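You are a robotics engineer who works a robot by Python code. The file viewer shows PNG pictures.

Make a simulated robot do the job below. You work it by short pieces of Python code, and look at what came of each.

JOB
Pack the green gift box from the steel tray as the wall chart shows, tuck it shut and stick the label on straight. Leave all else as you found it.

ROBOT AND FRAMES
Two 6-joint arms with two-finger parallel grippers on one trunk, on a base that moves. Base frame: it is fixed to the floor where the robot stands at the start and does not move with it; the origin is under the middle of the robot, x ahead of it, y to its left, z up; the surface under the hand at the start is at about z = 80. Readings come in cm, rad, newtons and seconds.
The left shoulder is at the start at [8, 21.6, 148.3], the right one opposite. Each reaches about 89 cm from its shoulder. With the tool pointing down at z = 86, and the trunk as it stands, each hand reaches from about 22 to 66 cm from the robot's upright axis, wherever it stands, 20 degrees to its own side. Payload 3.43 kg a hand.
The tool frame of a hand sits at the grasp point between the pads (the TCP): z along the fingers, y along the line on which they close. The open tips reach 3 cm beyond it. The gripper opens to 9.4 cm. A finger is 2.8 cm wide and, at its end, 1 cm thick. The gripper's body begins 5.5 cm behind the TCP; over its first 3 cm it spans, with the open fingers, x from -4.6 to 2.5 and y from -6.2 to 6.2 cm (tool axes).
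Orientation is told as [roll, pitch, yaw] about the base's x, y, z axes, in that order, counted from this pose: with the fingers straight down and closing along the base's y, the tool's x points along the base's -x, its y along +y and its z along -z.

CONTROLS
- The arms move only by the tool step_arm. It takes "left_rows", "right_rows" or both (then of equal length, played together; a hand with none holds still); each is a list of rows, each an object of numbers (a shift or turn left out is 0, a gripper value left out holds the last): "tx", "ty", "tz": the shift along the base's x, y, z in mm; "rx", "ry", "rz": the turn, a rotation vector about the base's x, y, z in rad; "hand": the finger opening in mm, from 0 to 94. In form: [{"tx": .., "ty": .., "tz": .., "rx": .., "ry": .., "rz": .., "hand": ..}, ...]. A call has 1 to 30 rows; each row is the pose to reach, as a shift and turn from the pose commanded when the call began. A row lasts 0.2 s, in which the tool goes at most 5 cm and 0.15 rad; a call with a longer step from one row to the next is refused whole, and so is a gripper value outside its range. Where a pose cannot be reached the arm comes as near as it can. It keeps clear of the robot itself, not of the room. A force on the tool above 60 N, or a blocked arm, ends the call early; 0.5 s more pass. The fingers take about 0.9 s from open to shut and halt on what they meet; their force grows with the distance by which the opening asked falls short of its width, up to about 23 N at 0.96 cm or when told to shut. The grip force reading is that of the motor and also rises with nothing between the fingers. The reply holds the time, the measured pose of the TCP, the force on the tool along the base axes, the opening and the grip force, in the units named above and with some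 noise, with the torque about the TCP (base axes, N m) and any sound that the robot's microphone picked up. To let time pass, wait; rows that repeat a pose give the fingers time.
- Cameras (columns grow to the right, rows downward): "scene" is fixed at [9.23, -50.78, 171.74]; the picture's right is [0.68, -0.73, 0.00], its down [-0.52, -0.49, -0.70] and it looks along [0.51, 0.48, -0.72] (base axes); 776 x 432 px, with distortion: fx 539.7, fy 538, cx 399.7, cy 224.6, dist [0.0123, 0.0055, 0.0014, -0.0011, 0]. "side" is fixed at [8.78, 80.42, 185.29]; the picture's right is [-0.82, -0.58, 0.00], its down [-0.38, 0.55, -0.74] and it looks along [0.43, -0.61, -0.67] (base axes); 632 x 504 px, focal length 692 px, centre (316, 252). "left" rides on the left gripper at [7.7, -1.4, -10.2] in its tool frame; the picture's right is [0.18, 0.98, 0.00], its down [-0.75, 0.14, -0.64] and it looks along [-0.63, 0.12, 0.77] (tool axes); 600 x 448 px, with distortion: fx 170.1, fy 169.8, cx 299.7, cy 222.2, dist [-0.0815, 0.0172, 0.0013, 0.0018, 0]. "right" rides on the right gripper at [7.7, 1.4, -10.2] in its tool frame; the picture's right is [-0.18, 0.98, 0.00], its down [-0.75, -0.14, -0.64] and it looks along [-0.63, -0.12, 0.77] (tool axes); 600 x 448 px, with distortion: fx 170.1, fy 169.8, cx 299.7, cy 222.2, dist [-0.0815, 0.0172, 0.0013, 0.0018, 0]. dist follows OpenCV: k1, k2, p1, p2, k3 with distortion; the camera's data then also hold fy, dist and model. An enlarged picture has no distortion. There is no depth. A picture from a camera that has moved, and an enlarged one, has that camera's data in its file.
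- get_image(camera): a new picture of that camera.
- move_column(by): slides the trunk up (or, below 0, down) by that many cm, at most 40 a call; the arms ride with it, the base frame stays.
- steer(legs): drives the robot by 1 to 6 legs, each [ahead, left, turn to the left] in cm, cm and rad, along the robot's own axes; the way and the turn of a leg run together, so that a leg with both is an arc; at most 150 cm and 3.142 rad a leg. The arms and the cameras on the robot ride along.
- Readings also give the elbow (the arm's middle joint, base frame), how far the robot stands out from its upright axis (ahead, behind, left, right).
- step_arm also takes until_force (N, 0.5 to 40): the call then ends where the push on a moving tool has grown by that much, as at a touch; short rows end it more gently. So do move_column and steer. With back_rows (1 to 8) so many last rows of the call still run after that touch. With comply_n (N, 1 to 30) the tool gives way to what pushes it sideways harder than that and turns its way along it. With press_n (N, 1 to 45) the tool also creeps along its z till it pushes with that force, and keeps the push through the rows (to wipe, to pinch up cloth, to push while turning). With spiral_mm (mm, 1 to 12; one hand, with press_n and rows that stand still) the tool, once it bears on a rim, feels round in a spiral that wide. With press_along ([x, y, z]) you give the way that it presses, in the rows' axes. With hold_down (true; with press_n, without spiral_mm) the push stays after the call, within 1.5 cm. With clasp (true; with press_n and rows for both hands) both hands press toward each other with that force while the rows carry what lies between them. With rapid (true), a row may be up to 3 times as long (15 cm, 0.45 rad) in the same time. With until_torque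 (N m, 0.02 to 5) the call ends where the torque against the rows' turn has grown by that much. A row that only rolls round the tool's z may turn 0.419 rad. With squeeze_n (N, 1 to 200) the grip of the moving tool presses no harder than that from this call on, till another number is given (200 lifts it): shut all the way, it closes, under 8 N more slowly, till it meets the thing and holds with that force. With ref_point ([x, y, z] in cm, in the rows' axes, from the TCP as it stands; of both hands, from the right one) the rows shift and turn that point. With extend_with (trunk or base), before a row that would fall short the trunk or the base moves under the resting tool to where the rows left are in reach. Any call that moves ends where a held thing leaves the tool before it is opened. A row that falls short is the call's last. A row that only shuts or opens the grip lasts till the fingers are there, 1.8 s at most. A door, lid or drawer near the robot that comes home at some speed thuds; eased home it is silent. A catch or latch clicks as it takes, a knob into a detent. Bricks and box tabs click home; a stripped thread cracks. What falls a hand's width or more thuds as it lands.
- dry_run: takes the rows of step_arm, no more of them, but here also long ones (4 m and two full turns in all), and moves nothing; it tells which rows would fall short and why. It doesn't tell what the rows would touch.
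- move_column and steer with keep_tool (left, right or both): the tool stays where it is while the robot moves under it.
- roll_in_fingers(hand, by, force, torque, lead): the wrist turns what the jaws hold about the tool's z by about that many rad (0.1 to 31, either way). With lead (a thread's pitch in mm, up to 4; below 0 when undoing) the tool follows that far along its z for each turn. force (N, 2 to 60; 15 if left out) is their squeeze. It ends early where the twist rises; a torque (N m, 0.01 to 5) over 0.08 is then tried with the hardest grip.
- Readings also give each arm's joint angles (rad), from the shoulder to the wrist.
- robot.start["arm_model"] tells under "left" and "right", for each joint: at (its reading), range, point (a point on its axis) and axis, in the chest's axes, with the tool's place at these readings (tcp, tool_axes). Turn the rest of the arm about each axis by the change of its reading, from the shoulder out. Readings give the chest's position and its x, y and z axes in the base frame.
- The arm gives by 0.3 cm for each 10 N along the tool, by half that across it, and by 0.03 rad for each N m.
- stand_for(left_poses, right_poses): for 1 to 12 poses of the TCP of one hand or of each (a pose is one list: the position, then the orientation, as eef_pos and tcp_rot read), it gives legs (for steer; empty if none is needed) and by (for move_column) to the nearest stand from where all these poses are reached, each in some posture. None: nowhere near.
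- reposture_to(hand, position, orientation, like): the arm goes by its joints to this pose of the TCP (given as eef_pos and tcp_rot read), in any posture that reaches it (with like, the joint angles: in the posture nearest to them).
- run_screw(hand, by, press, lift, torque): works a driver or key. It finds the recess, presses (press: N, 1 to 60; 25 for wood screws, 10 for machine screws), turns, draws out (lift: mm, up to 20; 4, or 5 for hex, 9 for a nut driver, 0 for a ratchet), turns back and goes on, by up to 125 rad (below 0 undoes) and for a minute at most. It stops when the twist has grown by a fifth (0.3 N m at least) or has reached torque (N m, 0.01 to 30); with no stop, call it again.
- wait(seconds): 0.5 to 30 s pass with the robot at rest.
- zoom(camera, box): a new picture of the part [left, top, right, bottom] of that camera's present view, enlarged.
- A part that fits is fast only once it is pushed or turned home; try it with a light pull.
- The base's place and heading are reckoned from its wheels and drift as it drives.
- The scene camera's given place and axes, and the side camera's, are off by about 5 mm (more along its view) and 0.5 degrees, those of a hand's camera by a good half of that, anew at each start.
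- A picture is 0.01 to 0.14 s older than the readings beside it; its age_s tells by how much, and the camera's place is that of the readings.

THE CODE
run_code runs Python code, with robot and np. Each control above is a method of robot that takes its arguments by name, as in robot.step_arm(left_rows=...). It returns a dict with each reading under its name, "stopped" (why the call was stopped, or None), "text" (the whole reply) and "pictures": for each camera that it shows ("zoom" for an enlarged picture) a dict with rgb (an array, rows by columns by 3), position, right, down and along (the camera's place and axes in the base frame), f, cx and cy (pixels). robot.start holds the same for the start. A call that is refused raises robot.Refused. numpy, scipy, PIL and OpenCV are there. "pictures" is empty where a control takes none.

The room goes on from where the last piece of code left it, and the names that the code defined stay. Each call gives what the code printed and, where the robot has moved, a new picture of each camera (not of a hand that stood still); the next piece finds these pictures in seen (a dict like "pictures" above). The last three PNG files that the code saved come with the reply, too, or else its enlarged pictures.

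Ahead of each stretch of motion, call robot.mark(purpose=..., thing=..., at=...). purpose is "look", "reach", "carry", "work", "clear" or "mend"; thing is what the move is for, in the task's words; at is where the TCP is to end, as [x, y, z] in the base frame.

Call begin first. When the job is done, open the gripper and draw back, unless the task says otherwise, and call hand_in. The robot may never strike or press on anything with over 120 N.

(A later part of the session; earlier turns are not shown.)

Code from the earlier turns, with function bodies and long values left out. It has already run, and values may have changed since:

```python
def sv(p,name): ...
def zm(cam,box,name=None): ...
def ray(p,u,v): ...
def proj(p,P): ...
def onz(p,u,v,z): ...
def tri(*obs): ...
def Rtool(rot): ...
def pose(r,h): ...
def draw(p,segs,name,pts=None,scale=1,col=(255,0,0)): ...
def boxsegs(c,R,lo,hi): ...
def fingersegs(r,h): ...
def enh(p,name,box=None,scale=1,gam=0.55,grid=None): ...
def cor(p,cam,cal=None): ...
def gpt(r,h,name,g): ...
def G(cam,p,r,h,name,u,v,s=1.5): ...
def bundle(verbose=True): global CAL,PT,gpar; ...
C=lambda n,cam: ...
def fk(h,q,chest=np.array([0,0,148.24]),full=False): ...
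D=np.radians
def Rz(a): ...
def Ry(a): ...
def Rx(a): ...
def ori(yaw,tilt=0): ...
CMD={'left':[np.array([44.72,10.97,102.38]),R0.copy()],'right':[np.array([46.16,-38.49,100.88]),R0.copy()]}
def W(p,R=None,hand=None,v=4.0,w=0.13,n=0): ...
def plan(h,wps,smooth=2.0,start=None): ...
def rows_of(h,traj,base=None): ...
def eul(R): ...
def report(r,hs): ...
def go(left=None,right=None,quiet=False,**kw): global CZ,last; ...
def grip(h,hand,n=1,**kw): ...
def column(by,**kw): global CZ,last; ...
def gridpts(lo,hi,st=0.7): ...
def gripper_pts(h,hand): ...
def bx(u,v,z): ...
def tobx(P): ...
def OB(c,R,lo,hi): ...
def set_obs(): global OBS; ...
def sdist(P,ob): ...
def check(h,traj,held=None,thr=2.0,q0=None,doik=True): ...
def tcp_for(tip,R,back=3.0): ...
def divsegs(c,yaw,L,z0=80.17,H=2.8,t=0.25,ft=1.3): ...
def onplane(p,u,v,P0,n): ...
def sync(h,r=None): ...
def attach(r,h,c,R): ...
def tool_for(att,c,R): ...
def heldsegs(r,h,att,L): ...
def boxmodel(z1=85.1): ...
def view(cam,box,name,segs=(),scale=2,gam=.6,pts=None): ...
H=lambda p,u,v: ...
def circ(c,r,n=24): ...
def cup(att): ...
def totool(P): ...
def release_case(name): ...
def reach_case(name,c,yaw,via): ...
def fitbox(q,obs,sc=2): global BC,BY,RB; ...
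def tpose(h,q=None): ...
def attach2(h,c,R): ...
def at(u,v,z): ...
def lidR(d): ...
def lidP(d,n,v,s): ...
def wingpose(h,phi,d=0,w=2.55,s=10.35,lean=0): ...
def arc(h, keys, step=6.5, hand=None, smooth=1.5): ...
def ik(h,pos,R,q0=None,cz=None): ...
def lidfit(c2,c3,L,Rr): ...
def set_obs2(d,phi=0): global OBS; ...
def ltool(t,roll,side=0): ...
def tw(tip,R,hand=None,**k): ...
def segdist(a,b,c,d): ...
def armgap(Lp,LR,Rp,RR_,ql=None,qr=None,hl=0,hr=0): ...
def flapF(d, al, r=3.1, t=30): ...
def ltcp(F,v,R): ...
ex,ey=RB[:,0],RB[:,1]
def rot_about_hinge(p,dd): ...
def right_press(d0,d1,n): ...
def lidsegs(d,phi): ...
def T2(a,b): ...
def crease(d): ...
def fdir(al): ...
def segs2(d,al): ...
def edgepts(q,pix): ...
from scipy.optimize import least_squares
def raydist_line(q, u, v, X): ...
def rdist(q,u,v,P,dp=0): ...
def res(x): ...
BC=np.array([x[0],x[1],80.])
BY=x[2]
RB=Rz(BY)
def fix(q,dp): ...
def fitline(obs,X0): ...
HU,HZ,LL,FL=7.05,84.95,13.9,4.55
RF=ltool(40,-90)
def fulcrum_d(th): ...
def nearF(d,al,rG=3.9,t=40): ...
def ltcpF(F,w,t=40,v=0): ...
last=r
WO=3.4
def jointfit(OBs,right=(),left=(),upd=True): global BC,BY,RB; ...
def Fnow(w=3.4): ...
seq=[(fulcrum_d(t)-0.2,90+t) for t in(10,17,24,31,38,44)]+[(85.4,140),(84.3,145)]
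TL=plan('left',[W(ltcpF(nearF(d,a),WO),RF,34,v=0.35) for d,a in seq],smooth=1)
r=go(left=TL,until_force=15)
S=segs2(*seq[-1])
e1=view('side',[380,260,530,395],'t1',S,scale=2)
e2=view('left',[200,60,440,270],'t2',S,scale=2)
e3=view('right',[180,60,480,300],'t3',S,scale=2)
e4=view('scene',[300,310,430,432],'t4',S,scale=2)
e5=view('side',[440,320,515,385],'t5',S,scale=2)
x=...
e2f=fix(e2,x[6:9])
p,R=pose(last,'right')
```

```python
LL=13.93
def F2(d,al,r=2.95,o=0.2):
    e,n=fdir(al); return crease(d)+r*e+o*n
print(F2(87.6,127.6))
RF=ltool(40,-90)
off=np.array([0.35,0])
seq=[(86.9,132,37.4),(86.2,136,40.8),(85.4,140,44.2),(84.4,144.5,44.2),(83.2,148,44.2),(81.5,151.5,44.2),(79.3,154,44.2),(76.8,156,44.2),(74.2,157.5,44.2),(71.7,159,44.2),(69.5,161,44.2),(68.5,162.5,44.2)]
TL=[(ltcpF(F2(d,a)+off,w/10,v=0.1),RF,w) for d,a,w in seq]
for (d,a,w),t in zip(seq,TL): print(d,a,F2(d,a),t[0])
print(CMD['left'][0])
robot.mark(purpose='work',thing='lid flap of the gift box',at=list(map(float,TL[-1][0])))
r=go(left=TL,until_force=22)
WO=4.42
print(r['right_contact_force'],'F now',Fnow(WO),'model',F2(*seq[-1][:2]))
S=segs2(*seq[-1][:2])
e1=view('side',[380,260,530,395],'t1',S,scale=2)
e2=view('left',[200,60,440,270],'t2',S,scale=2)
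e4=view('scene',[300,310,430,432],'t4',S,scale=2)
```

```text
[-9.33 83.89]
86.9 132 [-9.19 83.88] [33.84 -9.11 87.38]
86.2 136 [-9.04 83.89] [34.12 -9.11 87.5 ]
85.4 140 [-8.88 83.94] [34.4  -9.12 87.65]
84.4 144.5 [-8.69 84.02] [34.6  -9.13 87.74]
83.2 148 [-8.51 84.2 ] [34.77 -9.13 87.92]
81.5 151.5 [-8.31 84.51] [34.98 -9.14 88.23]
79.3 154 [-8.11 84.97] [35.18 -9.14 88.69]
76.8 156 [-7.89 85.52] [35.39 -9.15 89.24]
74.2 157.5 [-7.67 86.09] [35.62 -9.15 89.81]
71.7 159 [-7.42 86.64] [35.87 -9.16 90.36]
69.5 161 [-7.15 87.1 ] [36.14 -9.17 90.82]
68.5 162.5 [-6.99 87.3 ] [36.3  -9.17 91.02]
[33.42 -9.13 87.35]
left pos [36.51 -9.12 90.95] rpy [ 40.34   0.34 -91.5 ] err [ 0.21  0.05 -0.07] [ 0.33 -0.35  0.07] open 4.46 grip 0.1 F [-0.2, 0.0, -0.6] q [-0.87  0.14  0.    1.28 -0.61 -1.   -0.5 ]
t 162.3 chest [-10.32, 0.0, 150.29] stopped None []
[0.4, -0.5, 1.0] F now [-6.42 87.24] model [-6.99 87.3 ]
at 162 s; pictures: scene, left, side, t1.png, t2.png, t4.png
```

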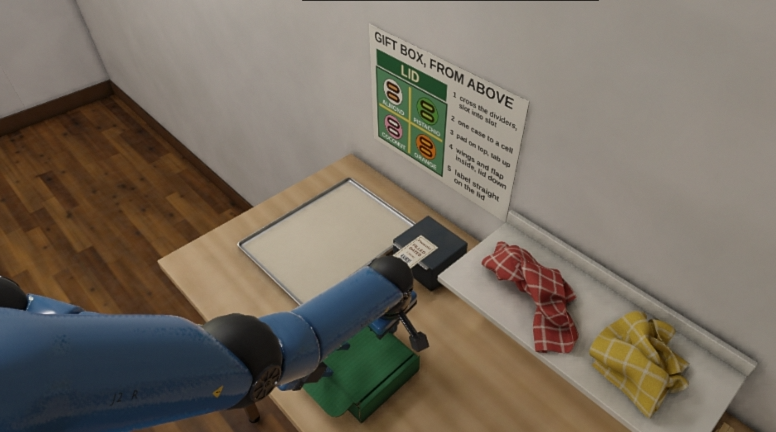

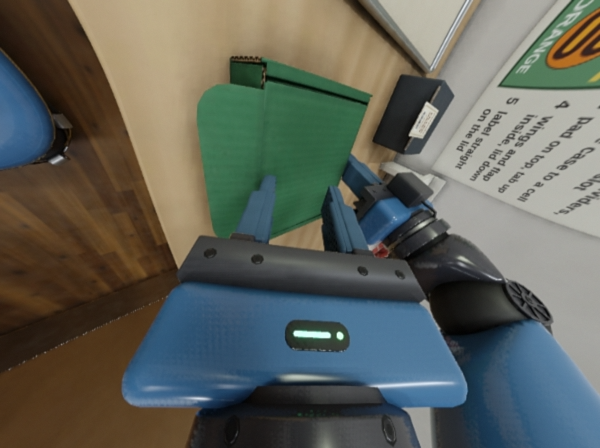

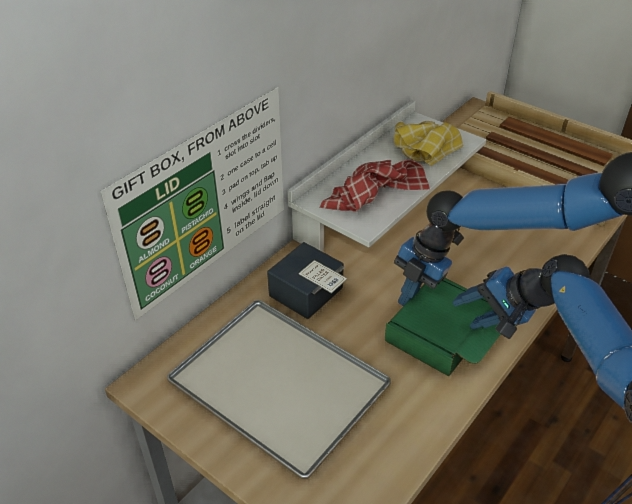

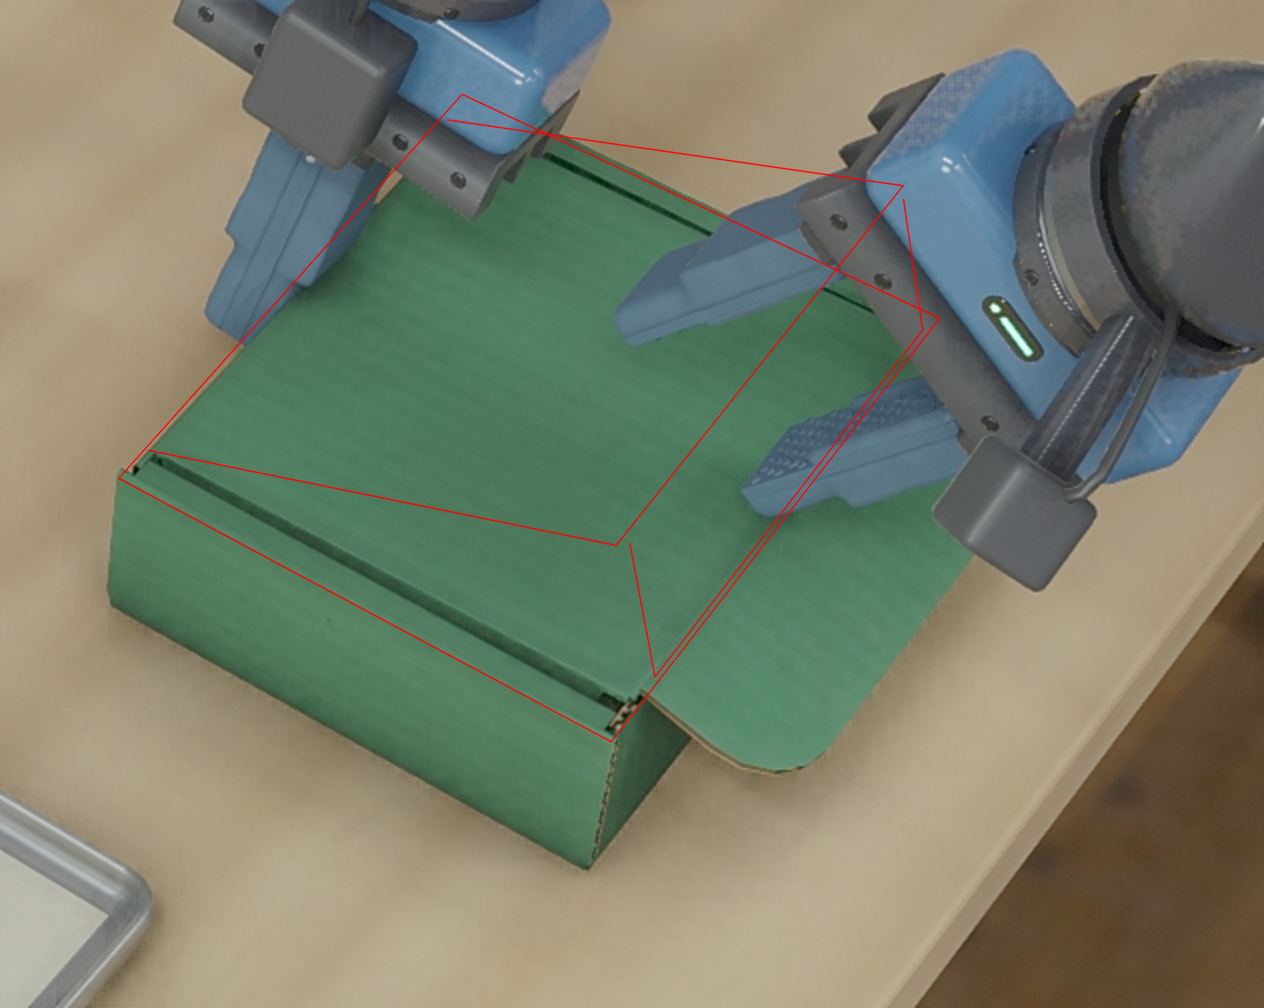

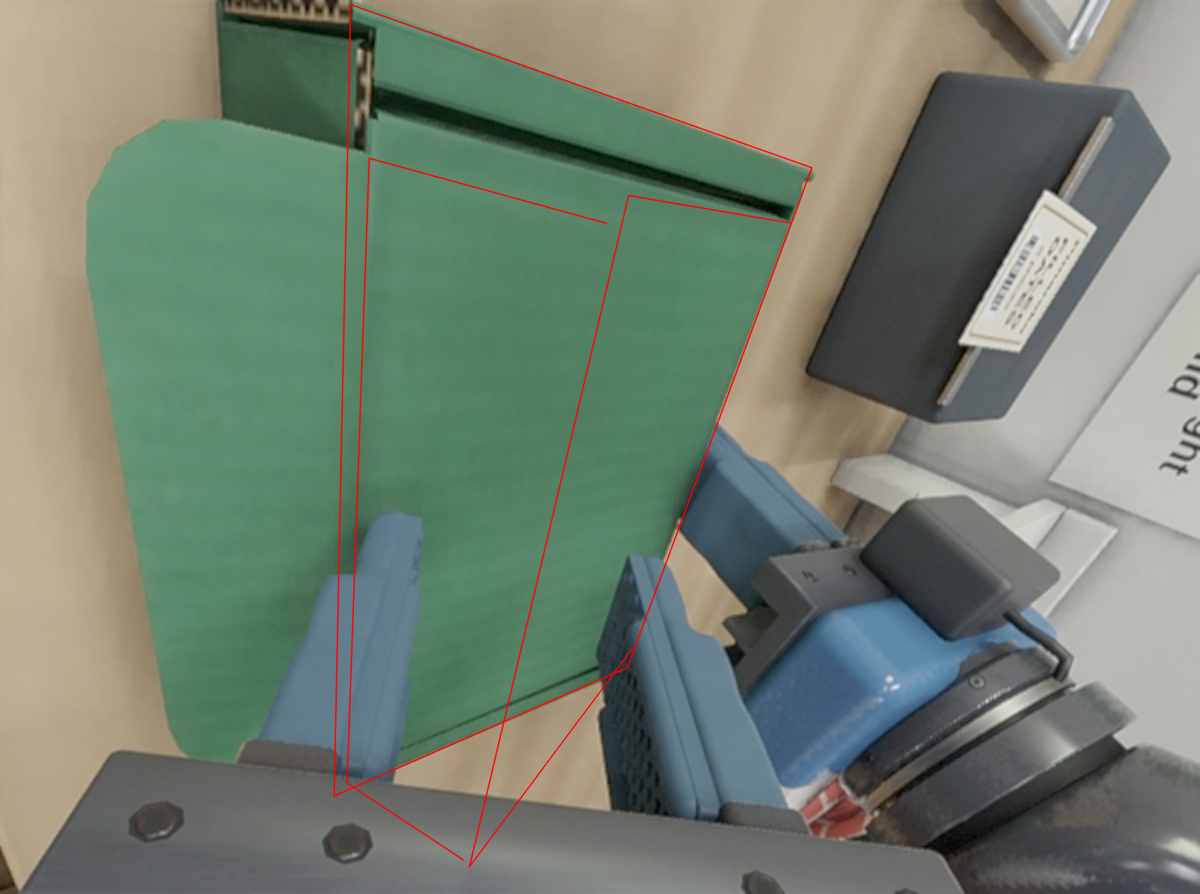

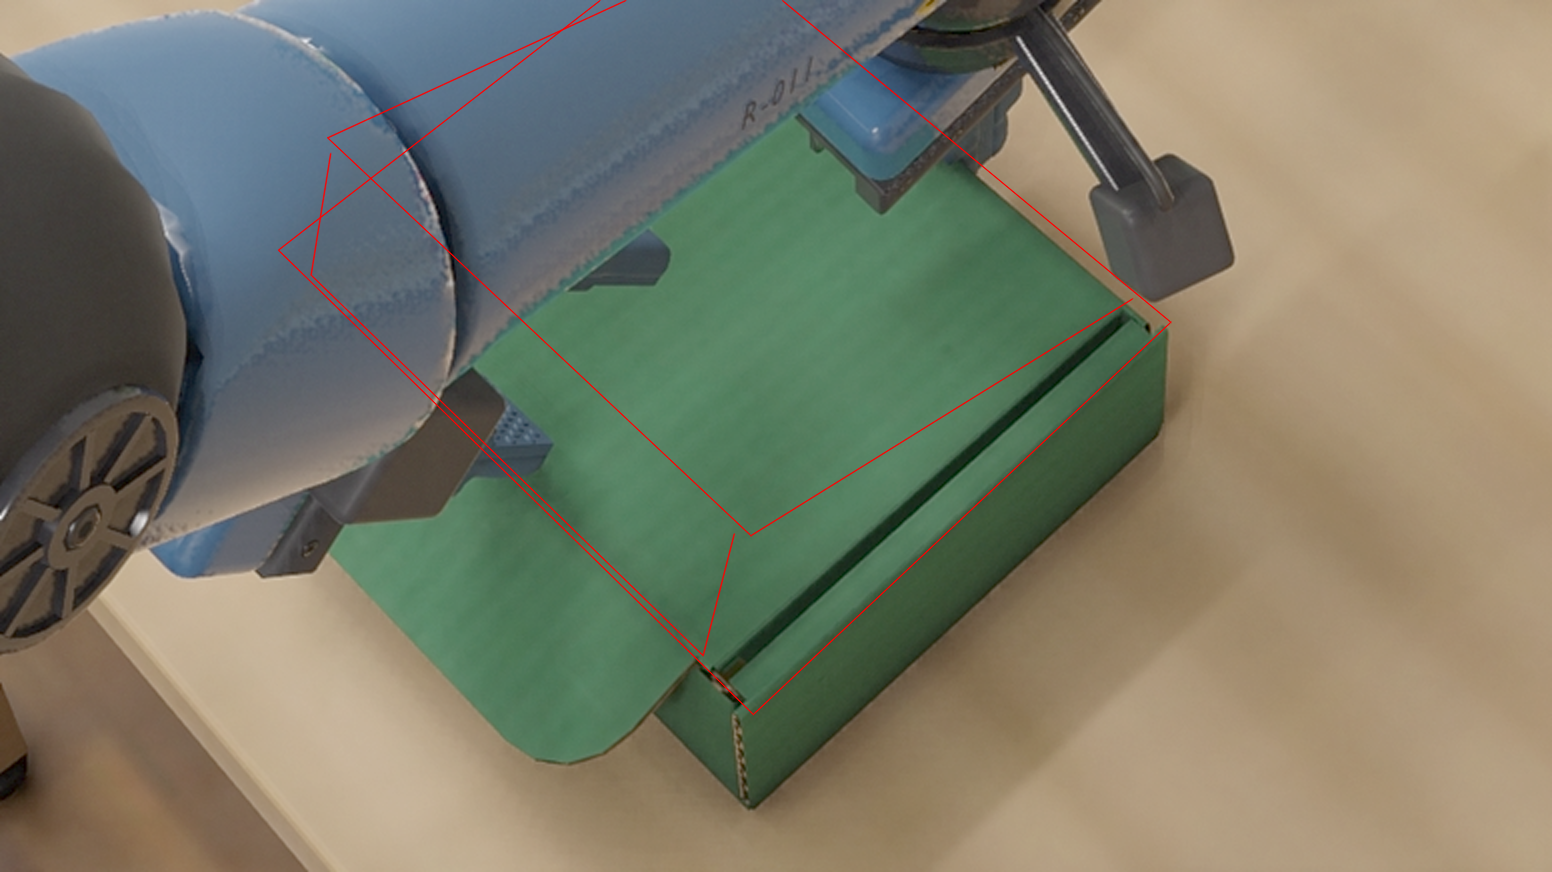

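```python
x=jointfit([(e1,119,470,(1,1,1)),(e1,108,598,(1,1,0)),(e1,616,738,(-1,1,1)),(e1,588,868,(-1,1,0)),(e4,737,714,(-1,-1,1)),(e4,752,808,(-1,-1,0)),(e4,1167,328,(1,-1,1)),(e4,1164,426,(1,-1,0)),
(e2,814,176,(1,1,1)),(e2,628,668,(1,-1,1))],left=[e2])
e2f=fix(e2,x[6:9])
edge,_=fitline([(e1,900,655),(e1,960,575),(e2f,100,345),(e2f,150,620),(e4,350,580),(e4,480,710)],[-11,84]); print('flap top edge',edge,_)
cr,_=fitline([(e1,641,689),(e2f,367,152),(e4,697,659)],[-7,86]); print('crease',cr,_, 'angle',np.degrees(np.arctan2(*(cr-edge)[::-1])),np.linalg.norm(cr-edge))
def edgeP(d,th,o=0.08):
    e,n=fdir(90+th); return crease(d)+4.55*e+o*n
print(edgeP(88,22))
def cage(d,th,t,w,dd=1.0):
    f=np.array([np.cos(D(t)),np.sin(D(t))]); z=np.array([np.sin(D(t)),-np.cos(D(t))])
    F=edgeP(d,th)+dd*z; E=F+w*f; G=F-f
    gap=E[1]-(HZ+0.15/np.sin(D(d))+(HU-E[0])/np.tan(D(d)))
    return F,G,E,gap
pR,RR_=CMD['right']
WO=6.8
for d,th,t in[(88,22,27),(86.3,29,29),(84.7,36,31.5),(82.7,43,33.5),(80.3,49,35),(77.3,54,36),(73.8,57,35.5),(70.3,59,34),(67,60.5,33),(64.5,64,32),(63.7,71,32),(63.7,79,32),(64,87,32),(64.3,93,32)]:
    F,G,E,gap=cage(d,th,t,WO); p=ltcpF(F,WO,t,0.1); R=ltool(t,-90)
    g=armgap(p,R,pR,RR_,np.array(last['left_joint angles']),np.array(last['right_joint angles']),68,0)
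    print(d,th,t,'F',F,'G',G,'E',E,'gap',round(gap,2),g['hands'],g['Lhand_Rfore'],g['fore'],g['e'],g['ql'][5])
```

```text
box [43.1  -9.43 -2.28] right bias [0. 0. 0.] left bias [-0.11 -0.05 -0.01]
[0.01 0.07 0.05 0.02 0.1  0.03 0.05 0.12 0.03 0.04]
flap top edge [-11.14  83.23] [ 0.01 -0.   -0.01 -0.02  0.07 -0.04]
crease [-7.14 85.37] [-0.03  0.    0.03] angle 28.161349741346253 4.5340251131541205
[-11.12  83.81]
88 22 27 F [-10.67  82.91] G [-11.56  82.46] E [-4.61 86.  ] gap 0.49 6.2 3.8 3.7 0.0 -1.0613790633585427
86.3 29 29 F [-10.38  82.84] G [-11.26  82.35] E [-4.44 86.14] gap 0.29 6.1 4.3 4.1 0.0 -1.0357840040394237
84.7 36 31.5 F [-10.03  82.77] G [-10.88  82.25] E [-4.23 86.33] gap 0.18 6.0 5.0 4.7 0.0 -1.0050414163683437
82.7 43 33.5 F [-9.6  82.84] G [-10.43  82.29] E [-3.93 86.59] gap 0.09 5.7 5.4 5.1 0.0 -0.9825657228467404
80.3 49 35 F [-9.15 83.1 ] G [-9.97 82.52] E [-3.58 87.  ] gap 0.08 5.2 5.4 5.2 0.0 -0.9704784457798865
77.3 54 36 F [-8.69 83.57] G [-9.5  82.98] E [-3.19 87.57] gap 0.16 4.6 5.2 4.9 0.0 -0.9692886570901936
73.8 57 35.5 F [-8.29 84.25] G [-9.11 83.67] E [-2.76 88.2 ] gap 0.24 3.9 4.3 4.1 0.0 -0.9891437022034865
70.3 59 34 F [-7.92 84.96] G [-8.75 84.4 ] E [-2.28 88.76] gap 0.31 3.2 3.2 3.0 0.0 -1.0205368557502392
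67 60.5 33 F [-7.54 85.63] G [-8.38 85.09] E [-1.84 89.34] gap 0.45 2.5 2.2 2.1 0.0 -1.0466301236493076
64.5 64 32 F [-7.06 86.04] G [-7.91 85.51] E [-1.29 89.65] gap 0.55 1.9 1.5 1.4 0.0 -1.063463969680309
63.7 71 32 F [-6.47 86.  ] G [-7.31 85.47] E [-0.7 89.6] gap 0.65 1.4 1.2 1.1 0.0 -1.0535742393640557
63.7 79 32 F [-5.85 85.82] G [-6.7  85.29] E [-0.09 89.43] gap 0.78 1.0 1.0 1.0 0.0 -1.0390989127872103
64 87 32 F [-5.26 85.67] G [-6.11 85.14] E [ 0.51 89.27] gap 0.96 0.6 0.9 0.8 0.0 -1.0251831334686894
64.3 93 32 F [-4.81 85.59] G [-5.66 85.06] E [ 0.95 89.2 ] gap 1.15 0.2 0.7 0.6 0.0 -1.0159368414757561
at 162 s; pictures: none, as the robot has not moved
```

```python
WO=6.1
seq=[(88.2,28,35),(86.5,35,36.5),(84.5,42,38.5),(82.2,48,40.5),(79.5,53,42),(76.5,56,42),(73.3,58,42),(70.2,59,41),(67.2,60,40),(64.8,63,40),(63.8,70,40),(63.6,78,40),(63.8,86,40)]
for d,th,t in seq:
    F,G,E,gap=cage(d,th,t,WO); p=ltcpF(F,WO,t,0.1); R=ltool(t,-90)
    g=armgap(p,R,pR,RR_,np.array(last['left_joint angles']),np.array(last['right_joint angles']),61,0)
    print(d,th,t,'F',F,'G',G,'E',E,'gap',round(gap,2),g['hands'],g['Lhand_Rfore'],g['fore'],g['e'],round(g['ql'][5],2))
print(edgeP(88.3,27.5),edge)
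```

```text
88.2 28 35 F [-10.35  82.5 ] G [-11.17  81.93] E [-5.36 86.  ] gap 0.51 7.2 6.8 6.5 0.0 -0.97
86.5 35 36.5 F [-10.03  82.45] G [-10.84  81.86] E [-5.13 86.08] gap 0.24 7.0 7.1 6.8 0.0 -0.95
84.5 42 38.5 F [-9.63 82.52] G [-10.41  81.89] E [-4.85 86.31] gap 0.07 6.6 7.5 7.2 0.0 -0.93
82.2 48 40.5 F [-9.21 82.75] G [-9.97 82.1 ] E [-4.57 86.71] gap 0.02 6.2 7.8 7.5 0.0 -0.91
79.5 53 42 F [-8.78 83.16] G [-9.52 82.49] E [-4.25 87.24] gap 0.05 5.6 7.7 7.5 0.0 -0.91
76.5 56 42 F [-8.44 83.73] G [-9.18 83.06] E [-3.9  87.81] gap 0.08 5.1 7.1 6.9 0.0 -0.92
73.3 58 42 F [-8.1  84.39] G [-8.85 83.72] E [-3.57 88.48] gap 0.18 4.5 6.4 6.3 0.0 -0.93
70.2 59 41 F [-7.81 85.06] G [-8.57 84.4 ] E [-3.21 89.06] gap 0.25 4.0 5.5 5.3 0.0 -0.95
67.2 60 40 F [-7.49 85.68] G [-8.26 85.04] E [-2.82 89.6 ] gap 0.34 3.5 4.6 4.4 0.0 -0.98
64.8 63 40 F [-7.05 86.1 ] G [-7.81 85.45] E [-2.38 90.02] gap 0.47 3.0 4.1 3.9 0.0 -0.98
63.8 70 40 F [-6.44 86.09] G [-7.2  85.44] E [-1.76 90.01] gap 0.55 2.4 3.8 3.7 0.0 -0.97
63.6 78 40 F [-5.81 85.94] G [-6.57 85.3 ] E [-1.14 89.86] gap 0.68 1.8 3.6 3.5 0.0 -0.96
63.8 86 40 F [-5.2 85.8] G [-5.97 85.16] E [-0.53 89.72] gap 0.87 1.2 3.4 3.3 0.0 -0.94
[-10.95  83.33] [-11.14  83.23]
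at 162 s; pictures: none, as the robot has not moved
```

```python
def edgeP(d,th,o=0.08):
    e,n=fdir(90+th); return crease(d)+4.7*e+o*n
def LF(F,t,w=None,**k):
    w=WO if w is None else w
    return W(ltcpF(np.array(F,float),w,t,0.1),ltool(t,-90),w*10,**k)
F0=cage(88.3,28,35,WO)[0]; print(F0)
TL=plan('left',[LF([-11.7,85.4],35,v=1.6),LF([-11.7,83.3],35,v=0.9),LF(F0-[0.3,0],35,v=0.6)],smooth=1.5)
set_obs2(88.3,30); check('left',TL)
robot.mark(purpose='mend',thing='edge of the lid flap',at=list(map(float,TL[-1][0])))
r=go(left=TL)
seq1=[(88.2,28,35),(87.4,32,35.7),(86.5,36,36.5),(85.5,39.5,37.5),(84.4,43,38.5),(82.2,48,40.5),(79.5,53,42)]
TL=[]
for i,(d,th,t) in enumerate(seq1):
    F=cage(d,th,t,WO)[0]+[min(0.25,0.07*i),0]; TL.append((ltcpF(F,WO,t,0.1),ltool(t,-90),WO*10))
robot.mark(purpose='work',thing='lid flap of the gift box',at=list(map(float,TL[-1][0])))
r=go(left=TL,until_force=22)
def Fnow(t):
    p,R=pose(last,'left'); w=last['left_opening']; return tobx(p+3*R[:,2])[[0,2]]-w/2*np.array([np.cos(D(t)),np.sin(D(t))])
print(r['right_contact_force'],'F now',Fnow(42),'cmd',F)
FL=4.7
def segs2(d,al):
    C=crease(d); e,n=fdir(al); _,nl=fdir(d); S=[]
    def P(x,v): return bx(x[0],v,x[1])
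    h=np.array([HU,HZ])+.15*nl; c=C+.15*nl
    S+=[(P(h,7.7),P(c,7.7)),(P(h,-7.7),P(c,-7.7)),(P(c,7.7),P(c,-7.7))]
    c=C+.15*n; t=c+4.7*e
    S+=[(P(c,7.35),P(t,7.35)),(P(c,-7.35),P(t,-7.35)),(P(t,7.35),P(t,-7.35))]
    K=[bx(a*7.27,b*8.84,85.15) for a,b in((-1,1),(-1,-1),(1,-1),(1,1))]
    return S+[(K[i],K[i-1]) for i in range(4)]
def look(d,al):
    global e1,e2,e4
    S=segs2(d,al)
    e1=view('side',[380,260,530,395],'t1',S,scale=2)
    e2=view('left',[200,50,440,260],'t2',S,scale=2)
    e4=view('scene',[300,310,430,432],'t4',S,scale=2)
look(79.5,143)
```

```text
[-10.49  82.41]
9 rows; close: {('fing', 'wallF'): (np.float64(1.32), 7), ('fing', 'lid'): (np.float64(0.02), 8), ('fing', 'flap'): (np.float64(0.76), 6), ('fing', 'table'): (np.float64(1.68), 8)} ik 0.0 maxdq 0.04 [-0.9   0.13  0.    1.19 -0.56 -0.97 -0.47]
left pos [33.26 -8.94 86.42] rpy [ 35.41   0.23 -91.96] err [ 0.15 -0.01 -0.2 ] [ 0.21 -0.42  0.32] open 6.07 grip 0.0 F [-0.1, 0.6, -0.2] q [-0.9   0.14  0.    1.18 -0.57 -0.97 -0.46]
t 164.4 chest [-10.31, -0.01, 150.29] stopped None []
left pos [34.62 -8.96 87.27] rpy [ 41.88   0.34 -92.36] err [-0.13  0.03 -0.04] [ 0.35  0.1  -0.08] open 6.18 grip 3.1 F [-7.0, 1.2, -0.4] q [-0.91  0.13  0.    1.15 -0.71 -0.9  -0.36]
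t 166.2 chest [-10.32, 0.0, 150.29] stopped None []
[6.7, -0.3, 0.0] F now [-8.79 82.97] cmd [-8.62 83.04]
at 166 s; pictures: scene, right, left, side, t1.png, t2.png, t4.png
```

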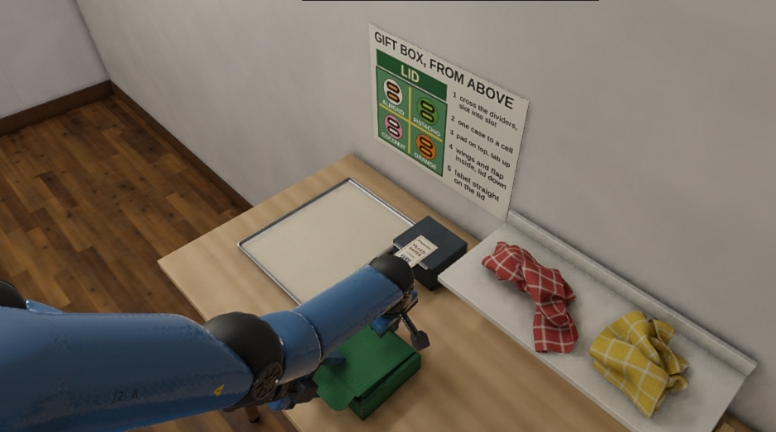

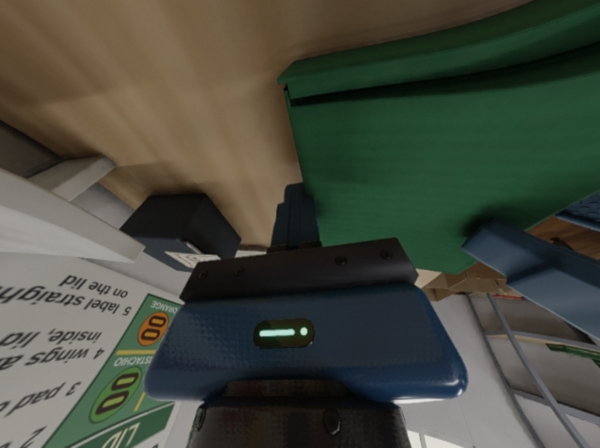

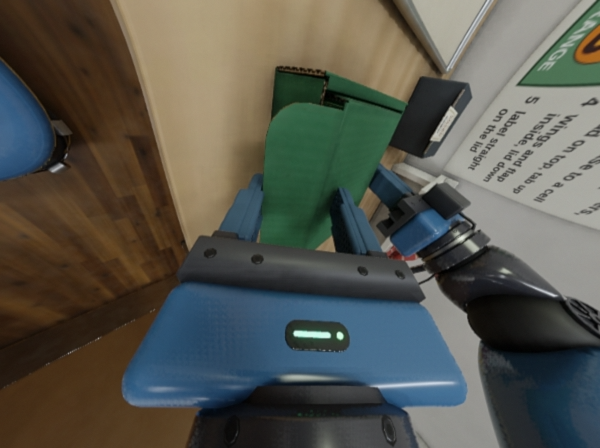

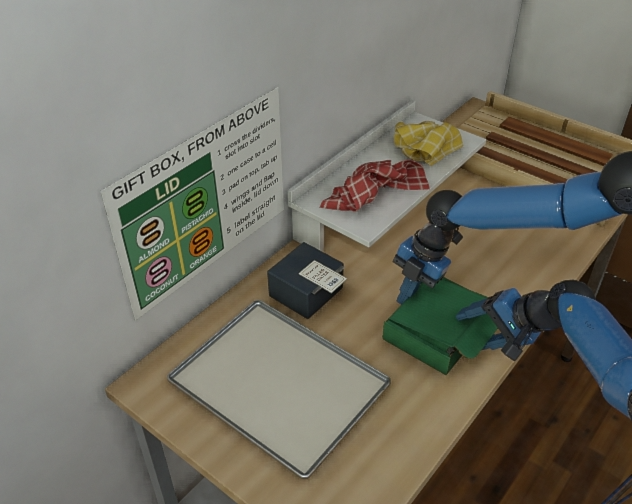

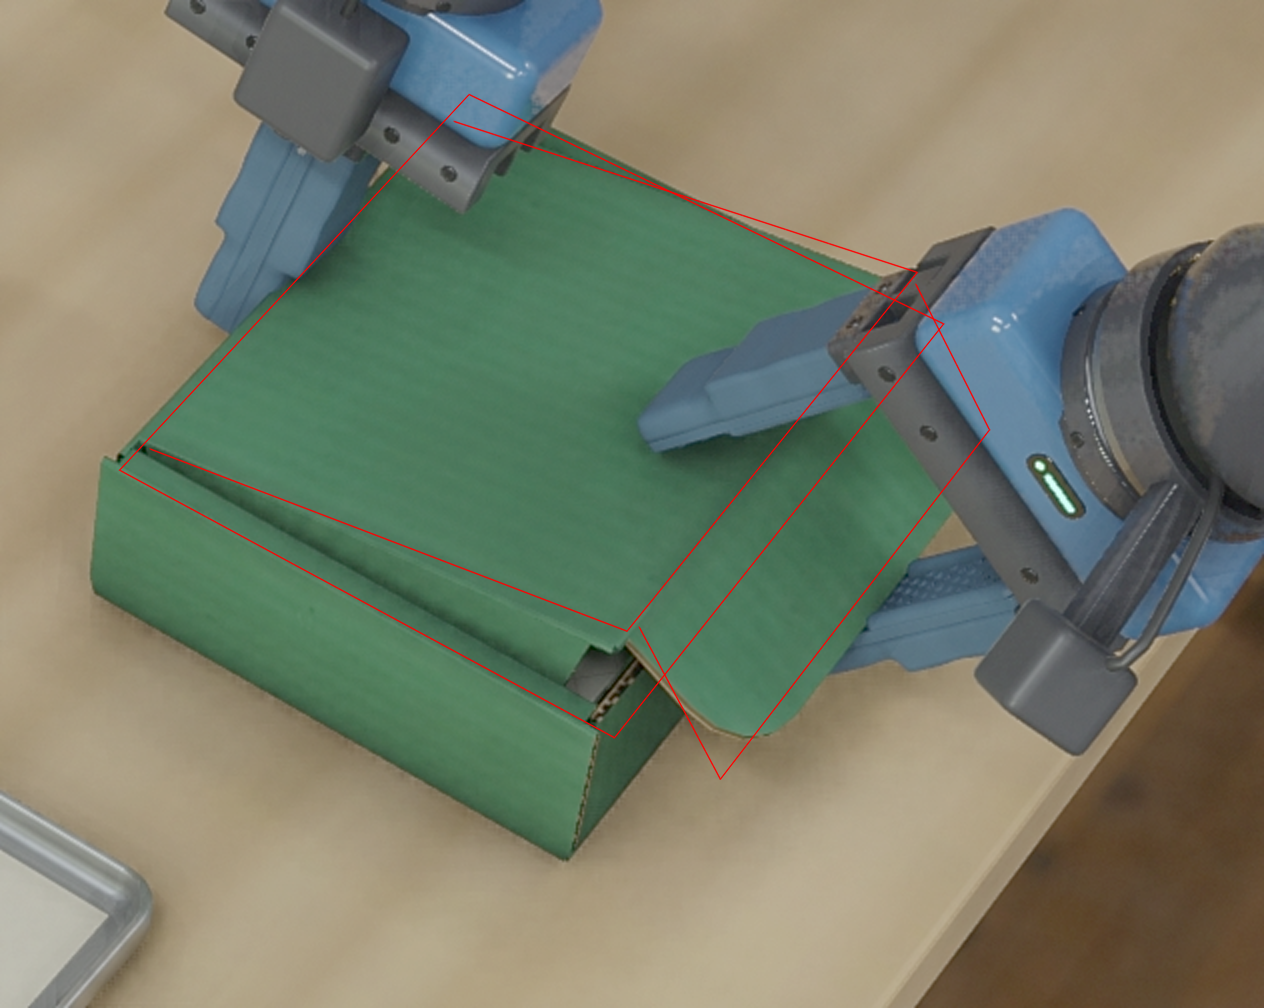

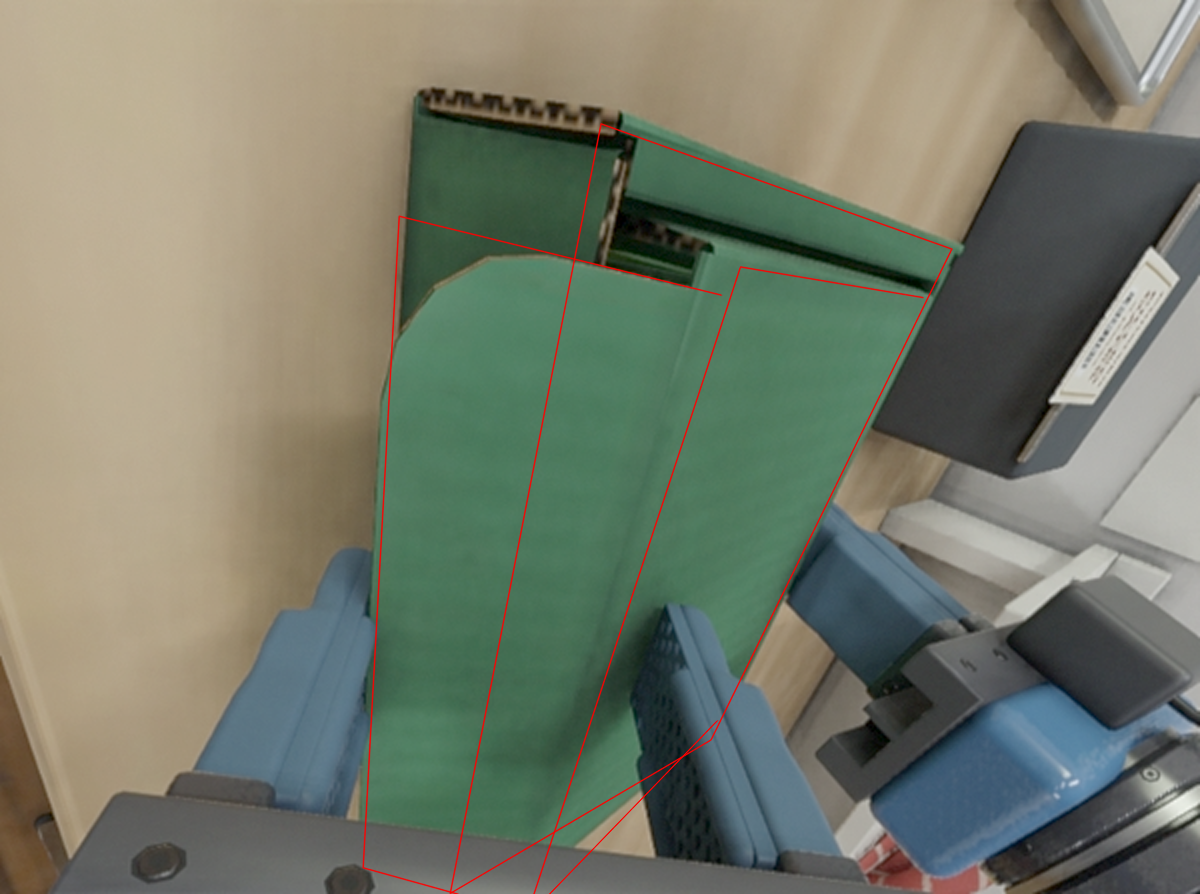

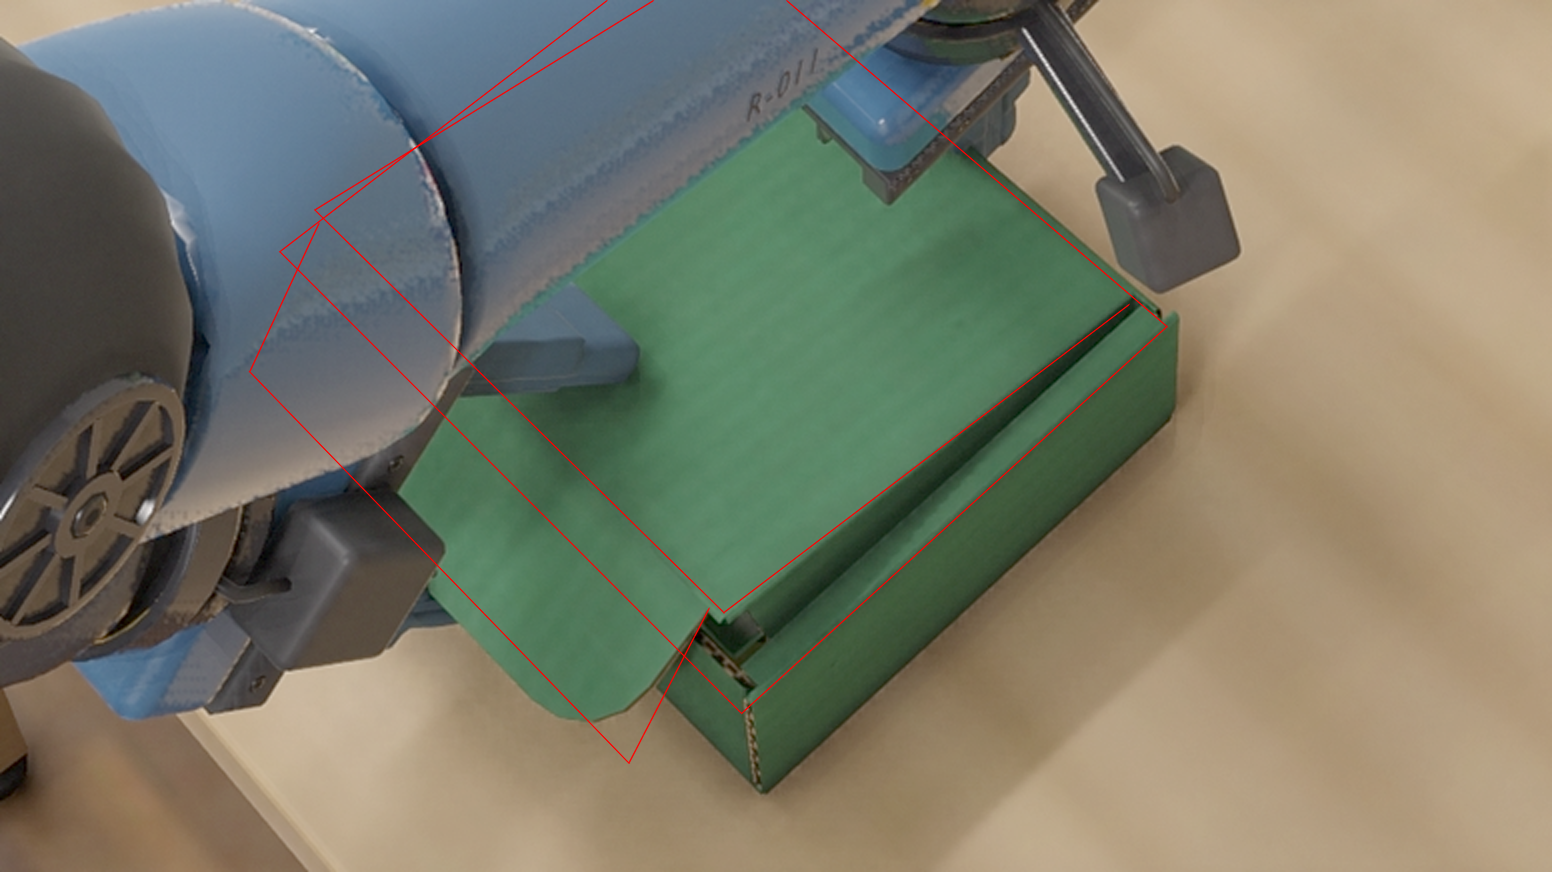

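```python
x=jointfit([(e1,103,457,(1,1,1)),(e1,91,588,(1,1,0)),(e1,598,731,(-1,1,1)),(e1,568,860,(-1,1,0)),(e4,748,697,(-1,-1,1)),(e4,764,794,(-1,-1,0)),(e4,1178,315,(1,-1,1)),(e4,1175,411,(1,-1,0)),
(e2,419,92,(-1,1,0)),(e2,620,113,(-1,1,1)),(e2,963,248,(1,1,1))],left=[e2])
e2f=fix(e2,x[6:9])
edge,_=fitline([(e1,830,675),(e1,935,538),(e2f,373,540),(e2f,360,790),(e4,450,614),(e4,520,683)],[-10,84]); print('flap top edge',edge,_)
cr,_=fitline([(e1,626,641),(e2f,692,287),(e4,706,613)],[-7,87]); print('crease',cr,_, 'angle',np.degrees(np.arctan2(*(cr-edge)[::-1])),np.linalg.norm(cr-edge))
print('F',Fnow(42)); 
p,R=pose(last,'right'); print('right tips',tobx(p+3*R[:,2]), p-CMD['right'][0])
s=least_squares(lambda y:edgeP(*y,o=0.15)-edge,[81,42]); print(s.x, crease(s.x[0]))
```

```text
box [43.6  -9.39 -2.5 ] right bias [-0. -0. -0.] left bias [ 0.05 -0.05 -0.05]
[0.11 0.1  0.11 0.02 0.12 0.02 0.02 0.19 0.08 0.13 0.06]
flap top edge [-10.92  84.82] [ 0.05  0.03 -0.01  0.   -0.   -0.07]
crease [-7.12 86.94] [-0.05  0.    0.05] angle 29.247169281386917 4.35197619328634
F [-9.28 82.97]
right tips [ 8.16  0.35 83.38] [0.54 0.04 0.08]
[81.71 28.93] [-6.73 86.96]
at 166 s; pictures: none, as the robot has not moved
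```

```python
def jointfit6(OBs,left=()):
    def res(x):
        R=Rz(x[2])@Ry(x[3]); out=[]
        for q,u,v,(a,b,c) in OBs:
            P=np.array([x[0],x[1],80])+Rz(x[2])@[7.27,0,0]+R@[(a-1)*7.27,b*8.84,c*5.15]
            out+=list(rdist(q,u,v,P,x[4:7] if any(q is k for k in left) else 0))
        return out+list(x[4:7]*0.4)
    s=least_squares(res,[BC[0],BC[1],BY,0,0,0,0]); print('box x,y,yaw,pitch(front up +)',s.x[:4],s.x[4:],np.linalg.norm(np.reshape(s.fun[:-3],(-1,3)),axis=1)); return s.x
jointfit6([(e1,103,457,(1,1,1)),(e1,91,588,(1,1,0)),(e1,598,731,(-1,1,1)),(e1,568,860,(-1,1,0)),(e4,748,697,(-1,-1,1)),(e4,764,794,(-1,-1,0)),(e4,1178,315,(1,-1,1)),(e4,1175,411,(1,-1,0)),
(e2,419,92,(-1,1,0)),(e2,620,113,(-1,1,1)),(e2,963,248,(1,1,1))],left=[e2])
pR,RR_=pose(last,'right')
for d,th,t,w in[(81.7,29,42,6.1),(80.6,33,40,6.5),(79,37,38,6.9),(77,41,36.5,7.3),(74.6,44,35,7.7),(72,46.5,34,7.7),(69.5,48,33,7.7),(67,48.5,33,7.7),(63,53,33,7.7)]:
    F,G,E,gap=cage(d,th,t,w,2.45); p=ltcpF(F,w,t,0.1); R=ltool(t,-90)
    g=armgap(p,R,pR,RR_,np.array(last['left_joint angles']),np.array(last['right_joint angles']),w*10,0)
    print(d,th,t,'F',F,'G',G,'E',E,'gap',round(gap,2),g['hands'],g['Lhand_Rfore'],g['fore'],g['e'],p)
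print(CMD['left'][0])
```

```text
box x,y,yaw,pitch(front up +) [43.63 -9.4  -2.49 -0.37] [ 0.   -0.06 -0.06] [0.11 0.09 0.11 0.03 0.14 0.04 0.02 0.17 0.07 0.1  0.04]
81.7 29 42 F [-9.24 82.93] G [-9.99 82.26] E [-4.71 87.01] gap 0.2 6.2 8.3 8.1 0.0 [34.63 -8.9  87.2 ]
80.6 33 40 F [-9.1  82.86] G [-9.87 82.21] E [-4.12 87.03] gap 0.08 5.6 7.5 7.2 0.0 [35.07 -8.92 87.24]
79 37 38 F [-8.92 82.91] G [-9.71 82.3 ] E [-3.48 87.16] gap 0.01 5.0 6.5 6.3 0.0 [35.56 -8.94 87.4 ]
77 41 36.5 F [-8.67 83.09] G [-9.47 82.5 ] E [-2.8  87.43] gap 0.06 4.3 5.6 5.3 0.0 [36.09 -8.97 87.67]
74.6 44 35 F [-8.41 83.43] G [-9.23 82.86] E [-2.1  87.85] gap 0.22 3.5 4.6 4.3 0.0 [36.63 -8.99 88.1 ]
72 46.5 34 F [-8.12 83.87] G [-8.95 83.31] E [-1.74 88.18] gap 0.21 3.0 3.8 3.6 0.0 [37.   -9.01 88.51]
69.5 48 33 F [-7.87 84.33] G [-8.71 83.79] E [-1.41 88.53] gap 0.25 2.6 3.1 2.9 0.0 [37.33 -9.02 88.95]
67 48.5 33 F [-7.61 84.87] G [-8.45 84.33] E [-1.15 89.06] gap 0.47 2.0 2.6 2.4 0.0 [37.59 -9.03 89.48]
63 53 33 F [-6.92 85.51] G [-7.76 84.97] E [-0.46 89.71] gap 0.76 1.1 1.8 1.7 0.0 [38.28 -9.06 90.13]
[34.75 -8.99 87.31]
at 166 s; pictures: none, as the robot has not moved
```

```python
seq2=[(80.6,33,40,6.5),(79,37,38,6.9),(77,41,36.5,7.3),(74.6,44,35,7.7),(72.5,46,34,7.7),(71,47,33.5,7.7)]
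TL=[]
for d,th,t,w in seq2:
    F=cage(d,th,t,w,2.45)[0]+[0.12,0.08]; TL.append((ltcpF(F,w,t,0.1),ltool(t,-90),w*10))
WO=7.7
robot.mark(purpose='work',thing='lid flap of the gift box',at=list(map(float,TL[-1][0])))
r=go(left=TL+[TL[-1]]*2,until_force=18)
print(r['text']); print('F now',Fnow(33.5),'cmd',F)
look(71,137)
```

```text
left pos [37.31 -9.04 88.75] rpy [ 33.69   0.29 -92.76] err [ 0.06 -0.02 -0.02] [ 0.28 -0.2  -0.27] open 7.79 grip 1.8 F [-4.6, 0.0, 0.4] q [-0.82  0.2   0.    1.18 -0.48 -0.99 -0.61]
t 168.2 chest [-10.31, -0.01, 150.29] stopped None []
time_s: 168.2
left_eef_pos: [37.31, -9.04, 88.75]
left_tcp_rot: [0.588, 0.005, -1.619]
left_contact_force: [-4.6, 0.0, 0.4]
left_mean force: [-4.87, -0.37, 0.37]
left_torque: [0.0, 0.12, -0.01]
left_opening: 7.79
left_grasp_force: 1.8
left_joint angles: [-0.817, 0.202, 0.0, 1.176, -0.482, -0.993, -0.614]
left_elbow: [5.2, 13.54, 115.5]
right_eef_pos: [51.01, -10.01, 86.19]
right_tcp_rot: [-0.186, -0.2, 1.564]
right_contact_force: [5.6, 0.0, -1.2]
right_mean force: [4.97, 0.0, -0.59]
right_torque: [-0.09, -0.04, -0.08]
right_opening: 0.0
right_grasp_force: 4.3
right_joint angles: [-0.15, 0.552, 0.0, 0.63, 0.199, -0.974, -1.489]
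right_elbow: [19.58, -18.18, 121.24]
left joints allow a turn about the tool's z of: [2.269, -3.491]
trunk travel left (down, up): [-83.5, 0.5]
robot x, y, heading: [-10.43, 0.31, -0.0]
stands out: [65.2, 37.6, 31.4, 30.5]
chest position: [-10.31, -0.01, 150.29]
chest axes: [[1.0, 0.0004, -0.0003], [-0.0004, 1.0, 0.0001], [0.0003, -0.0001, 1.0]]
F now [-7.88 84.1 ] cmd [-7.91 84.14]
at 168 s; pictures: scene, left, side, t1.png, t2.png, t4.png
```

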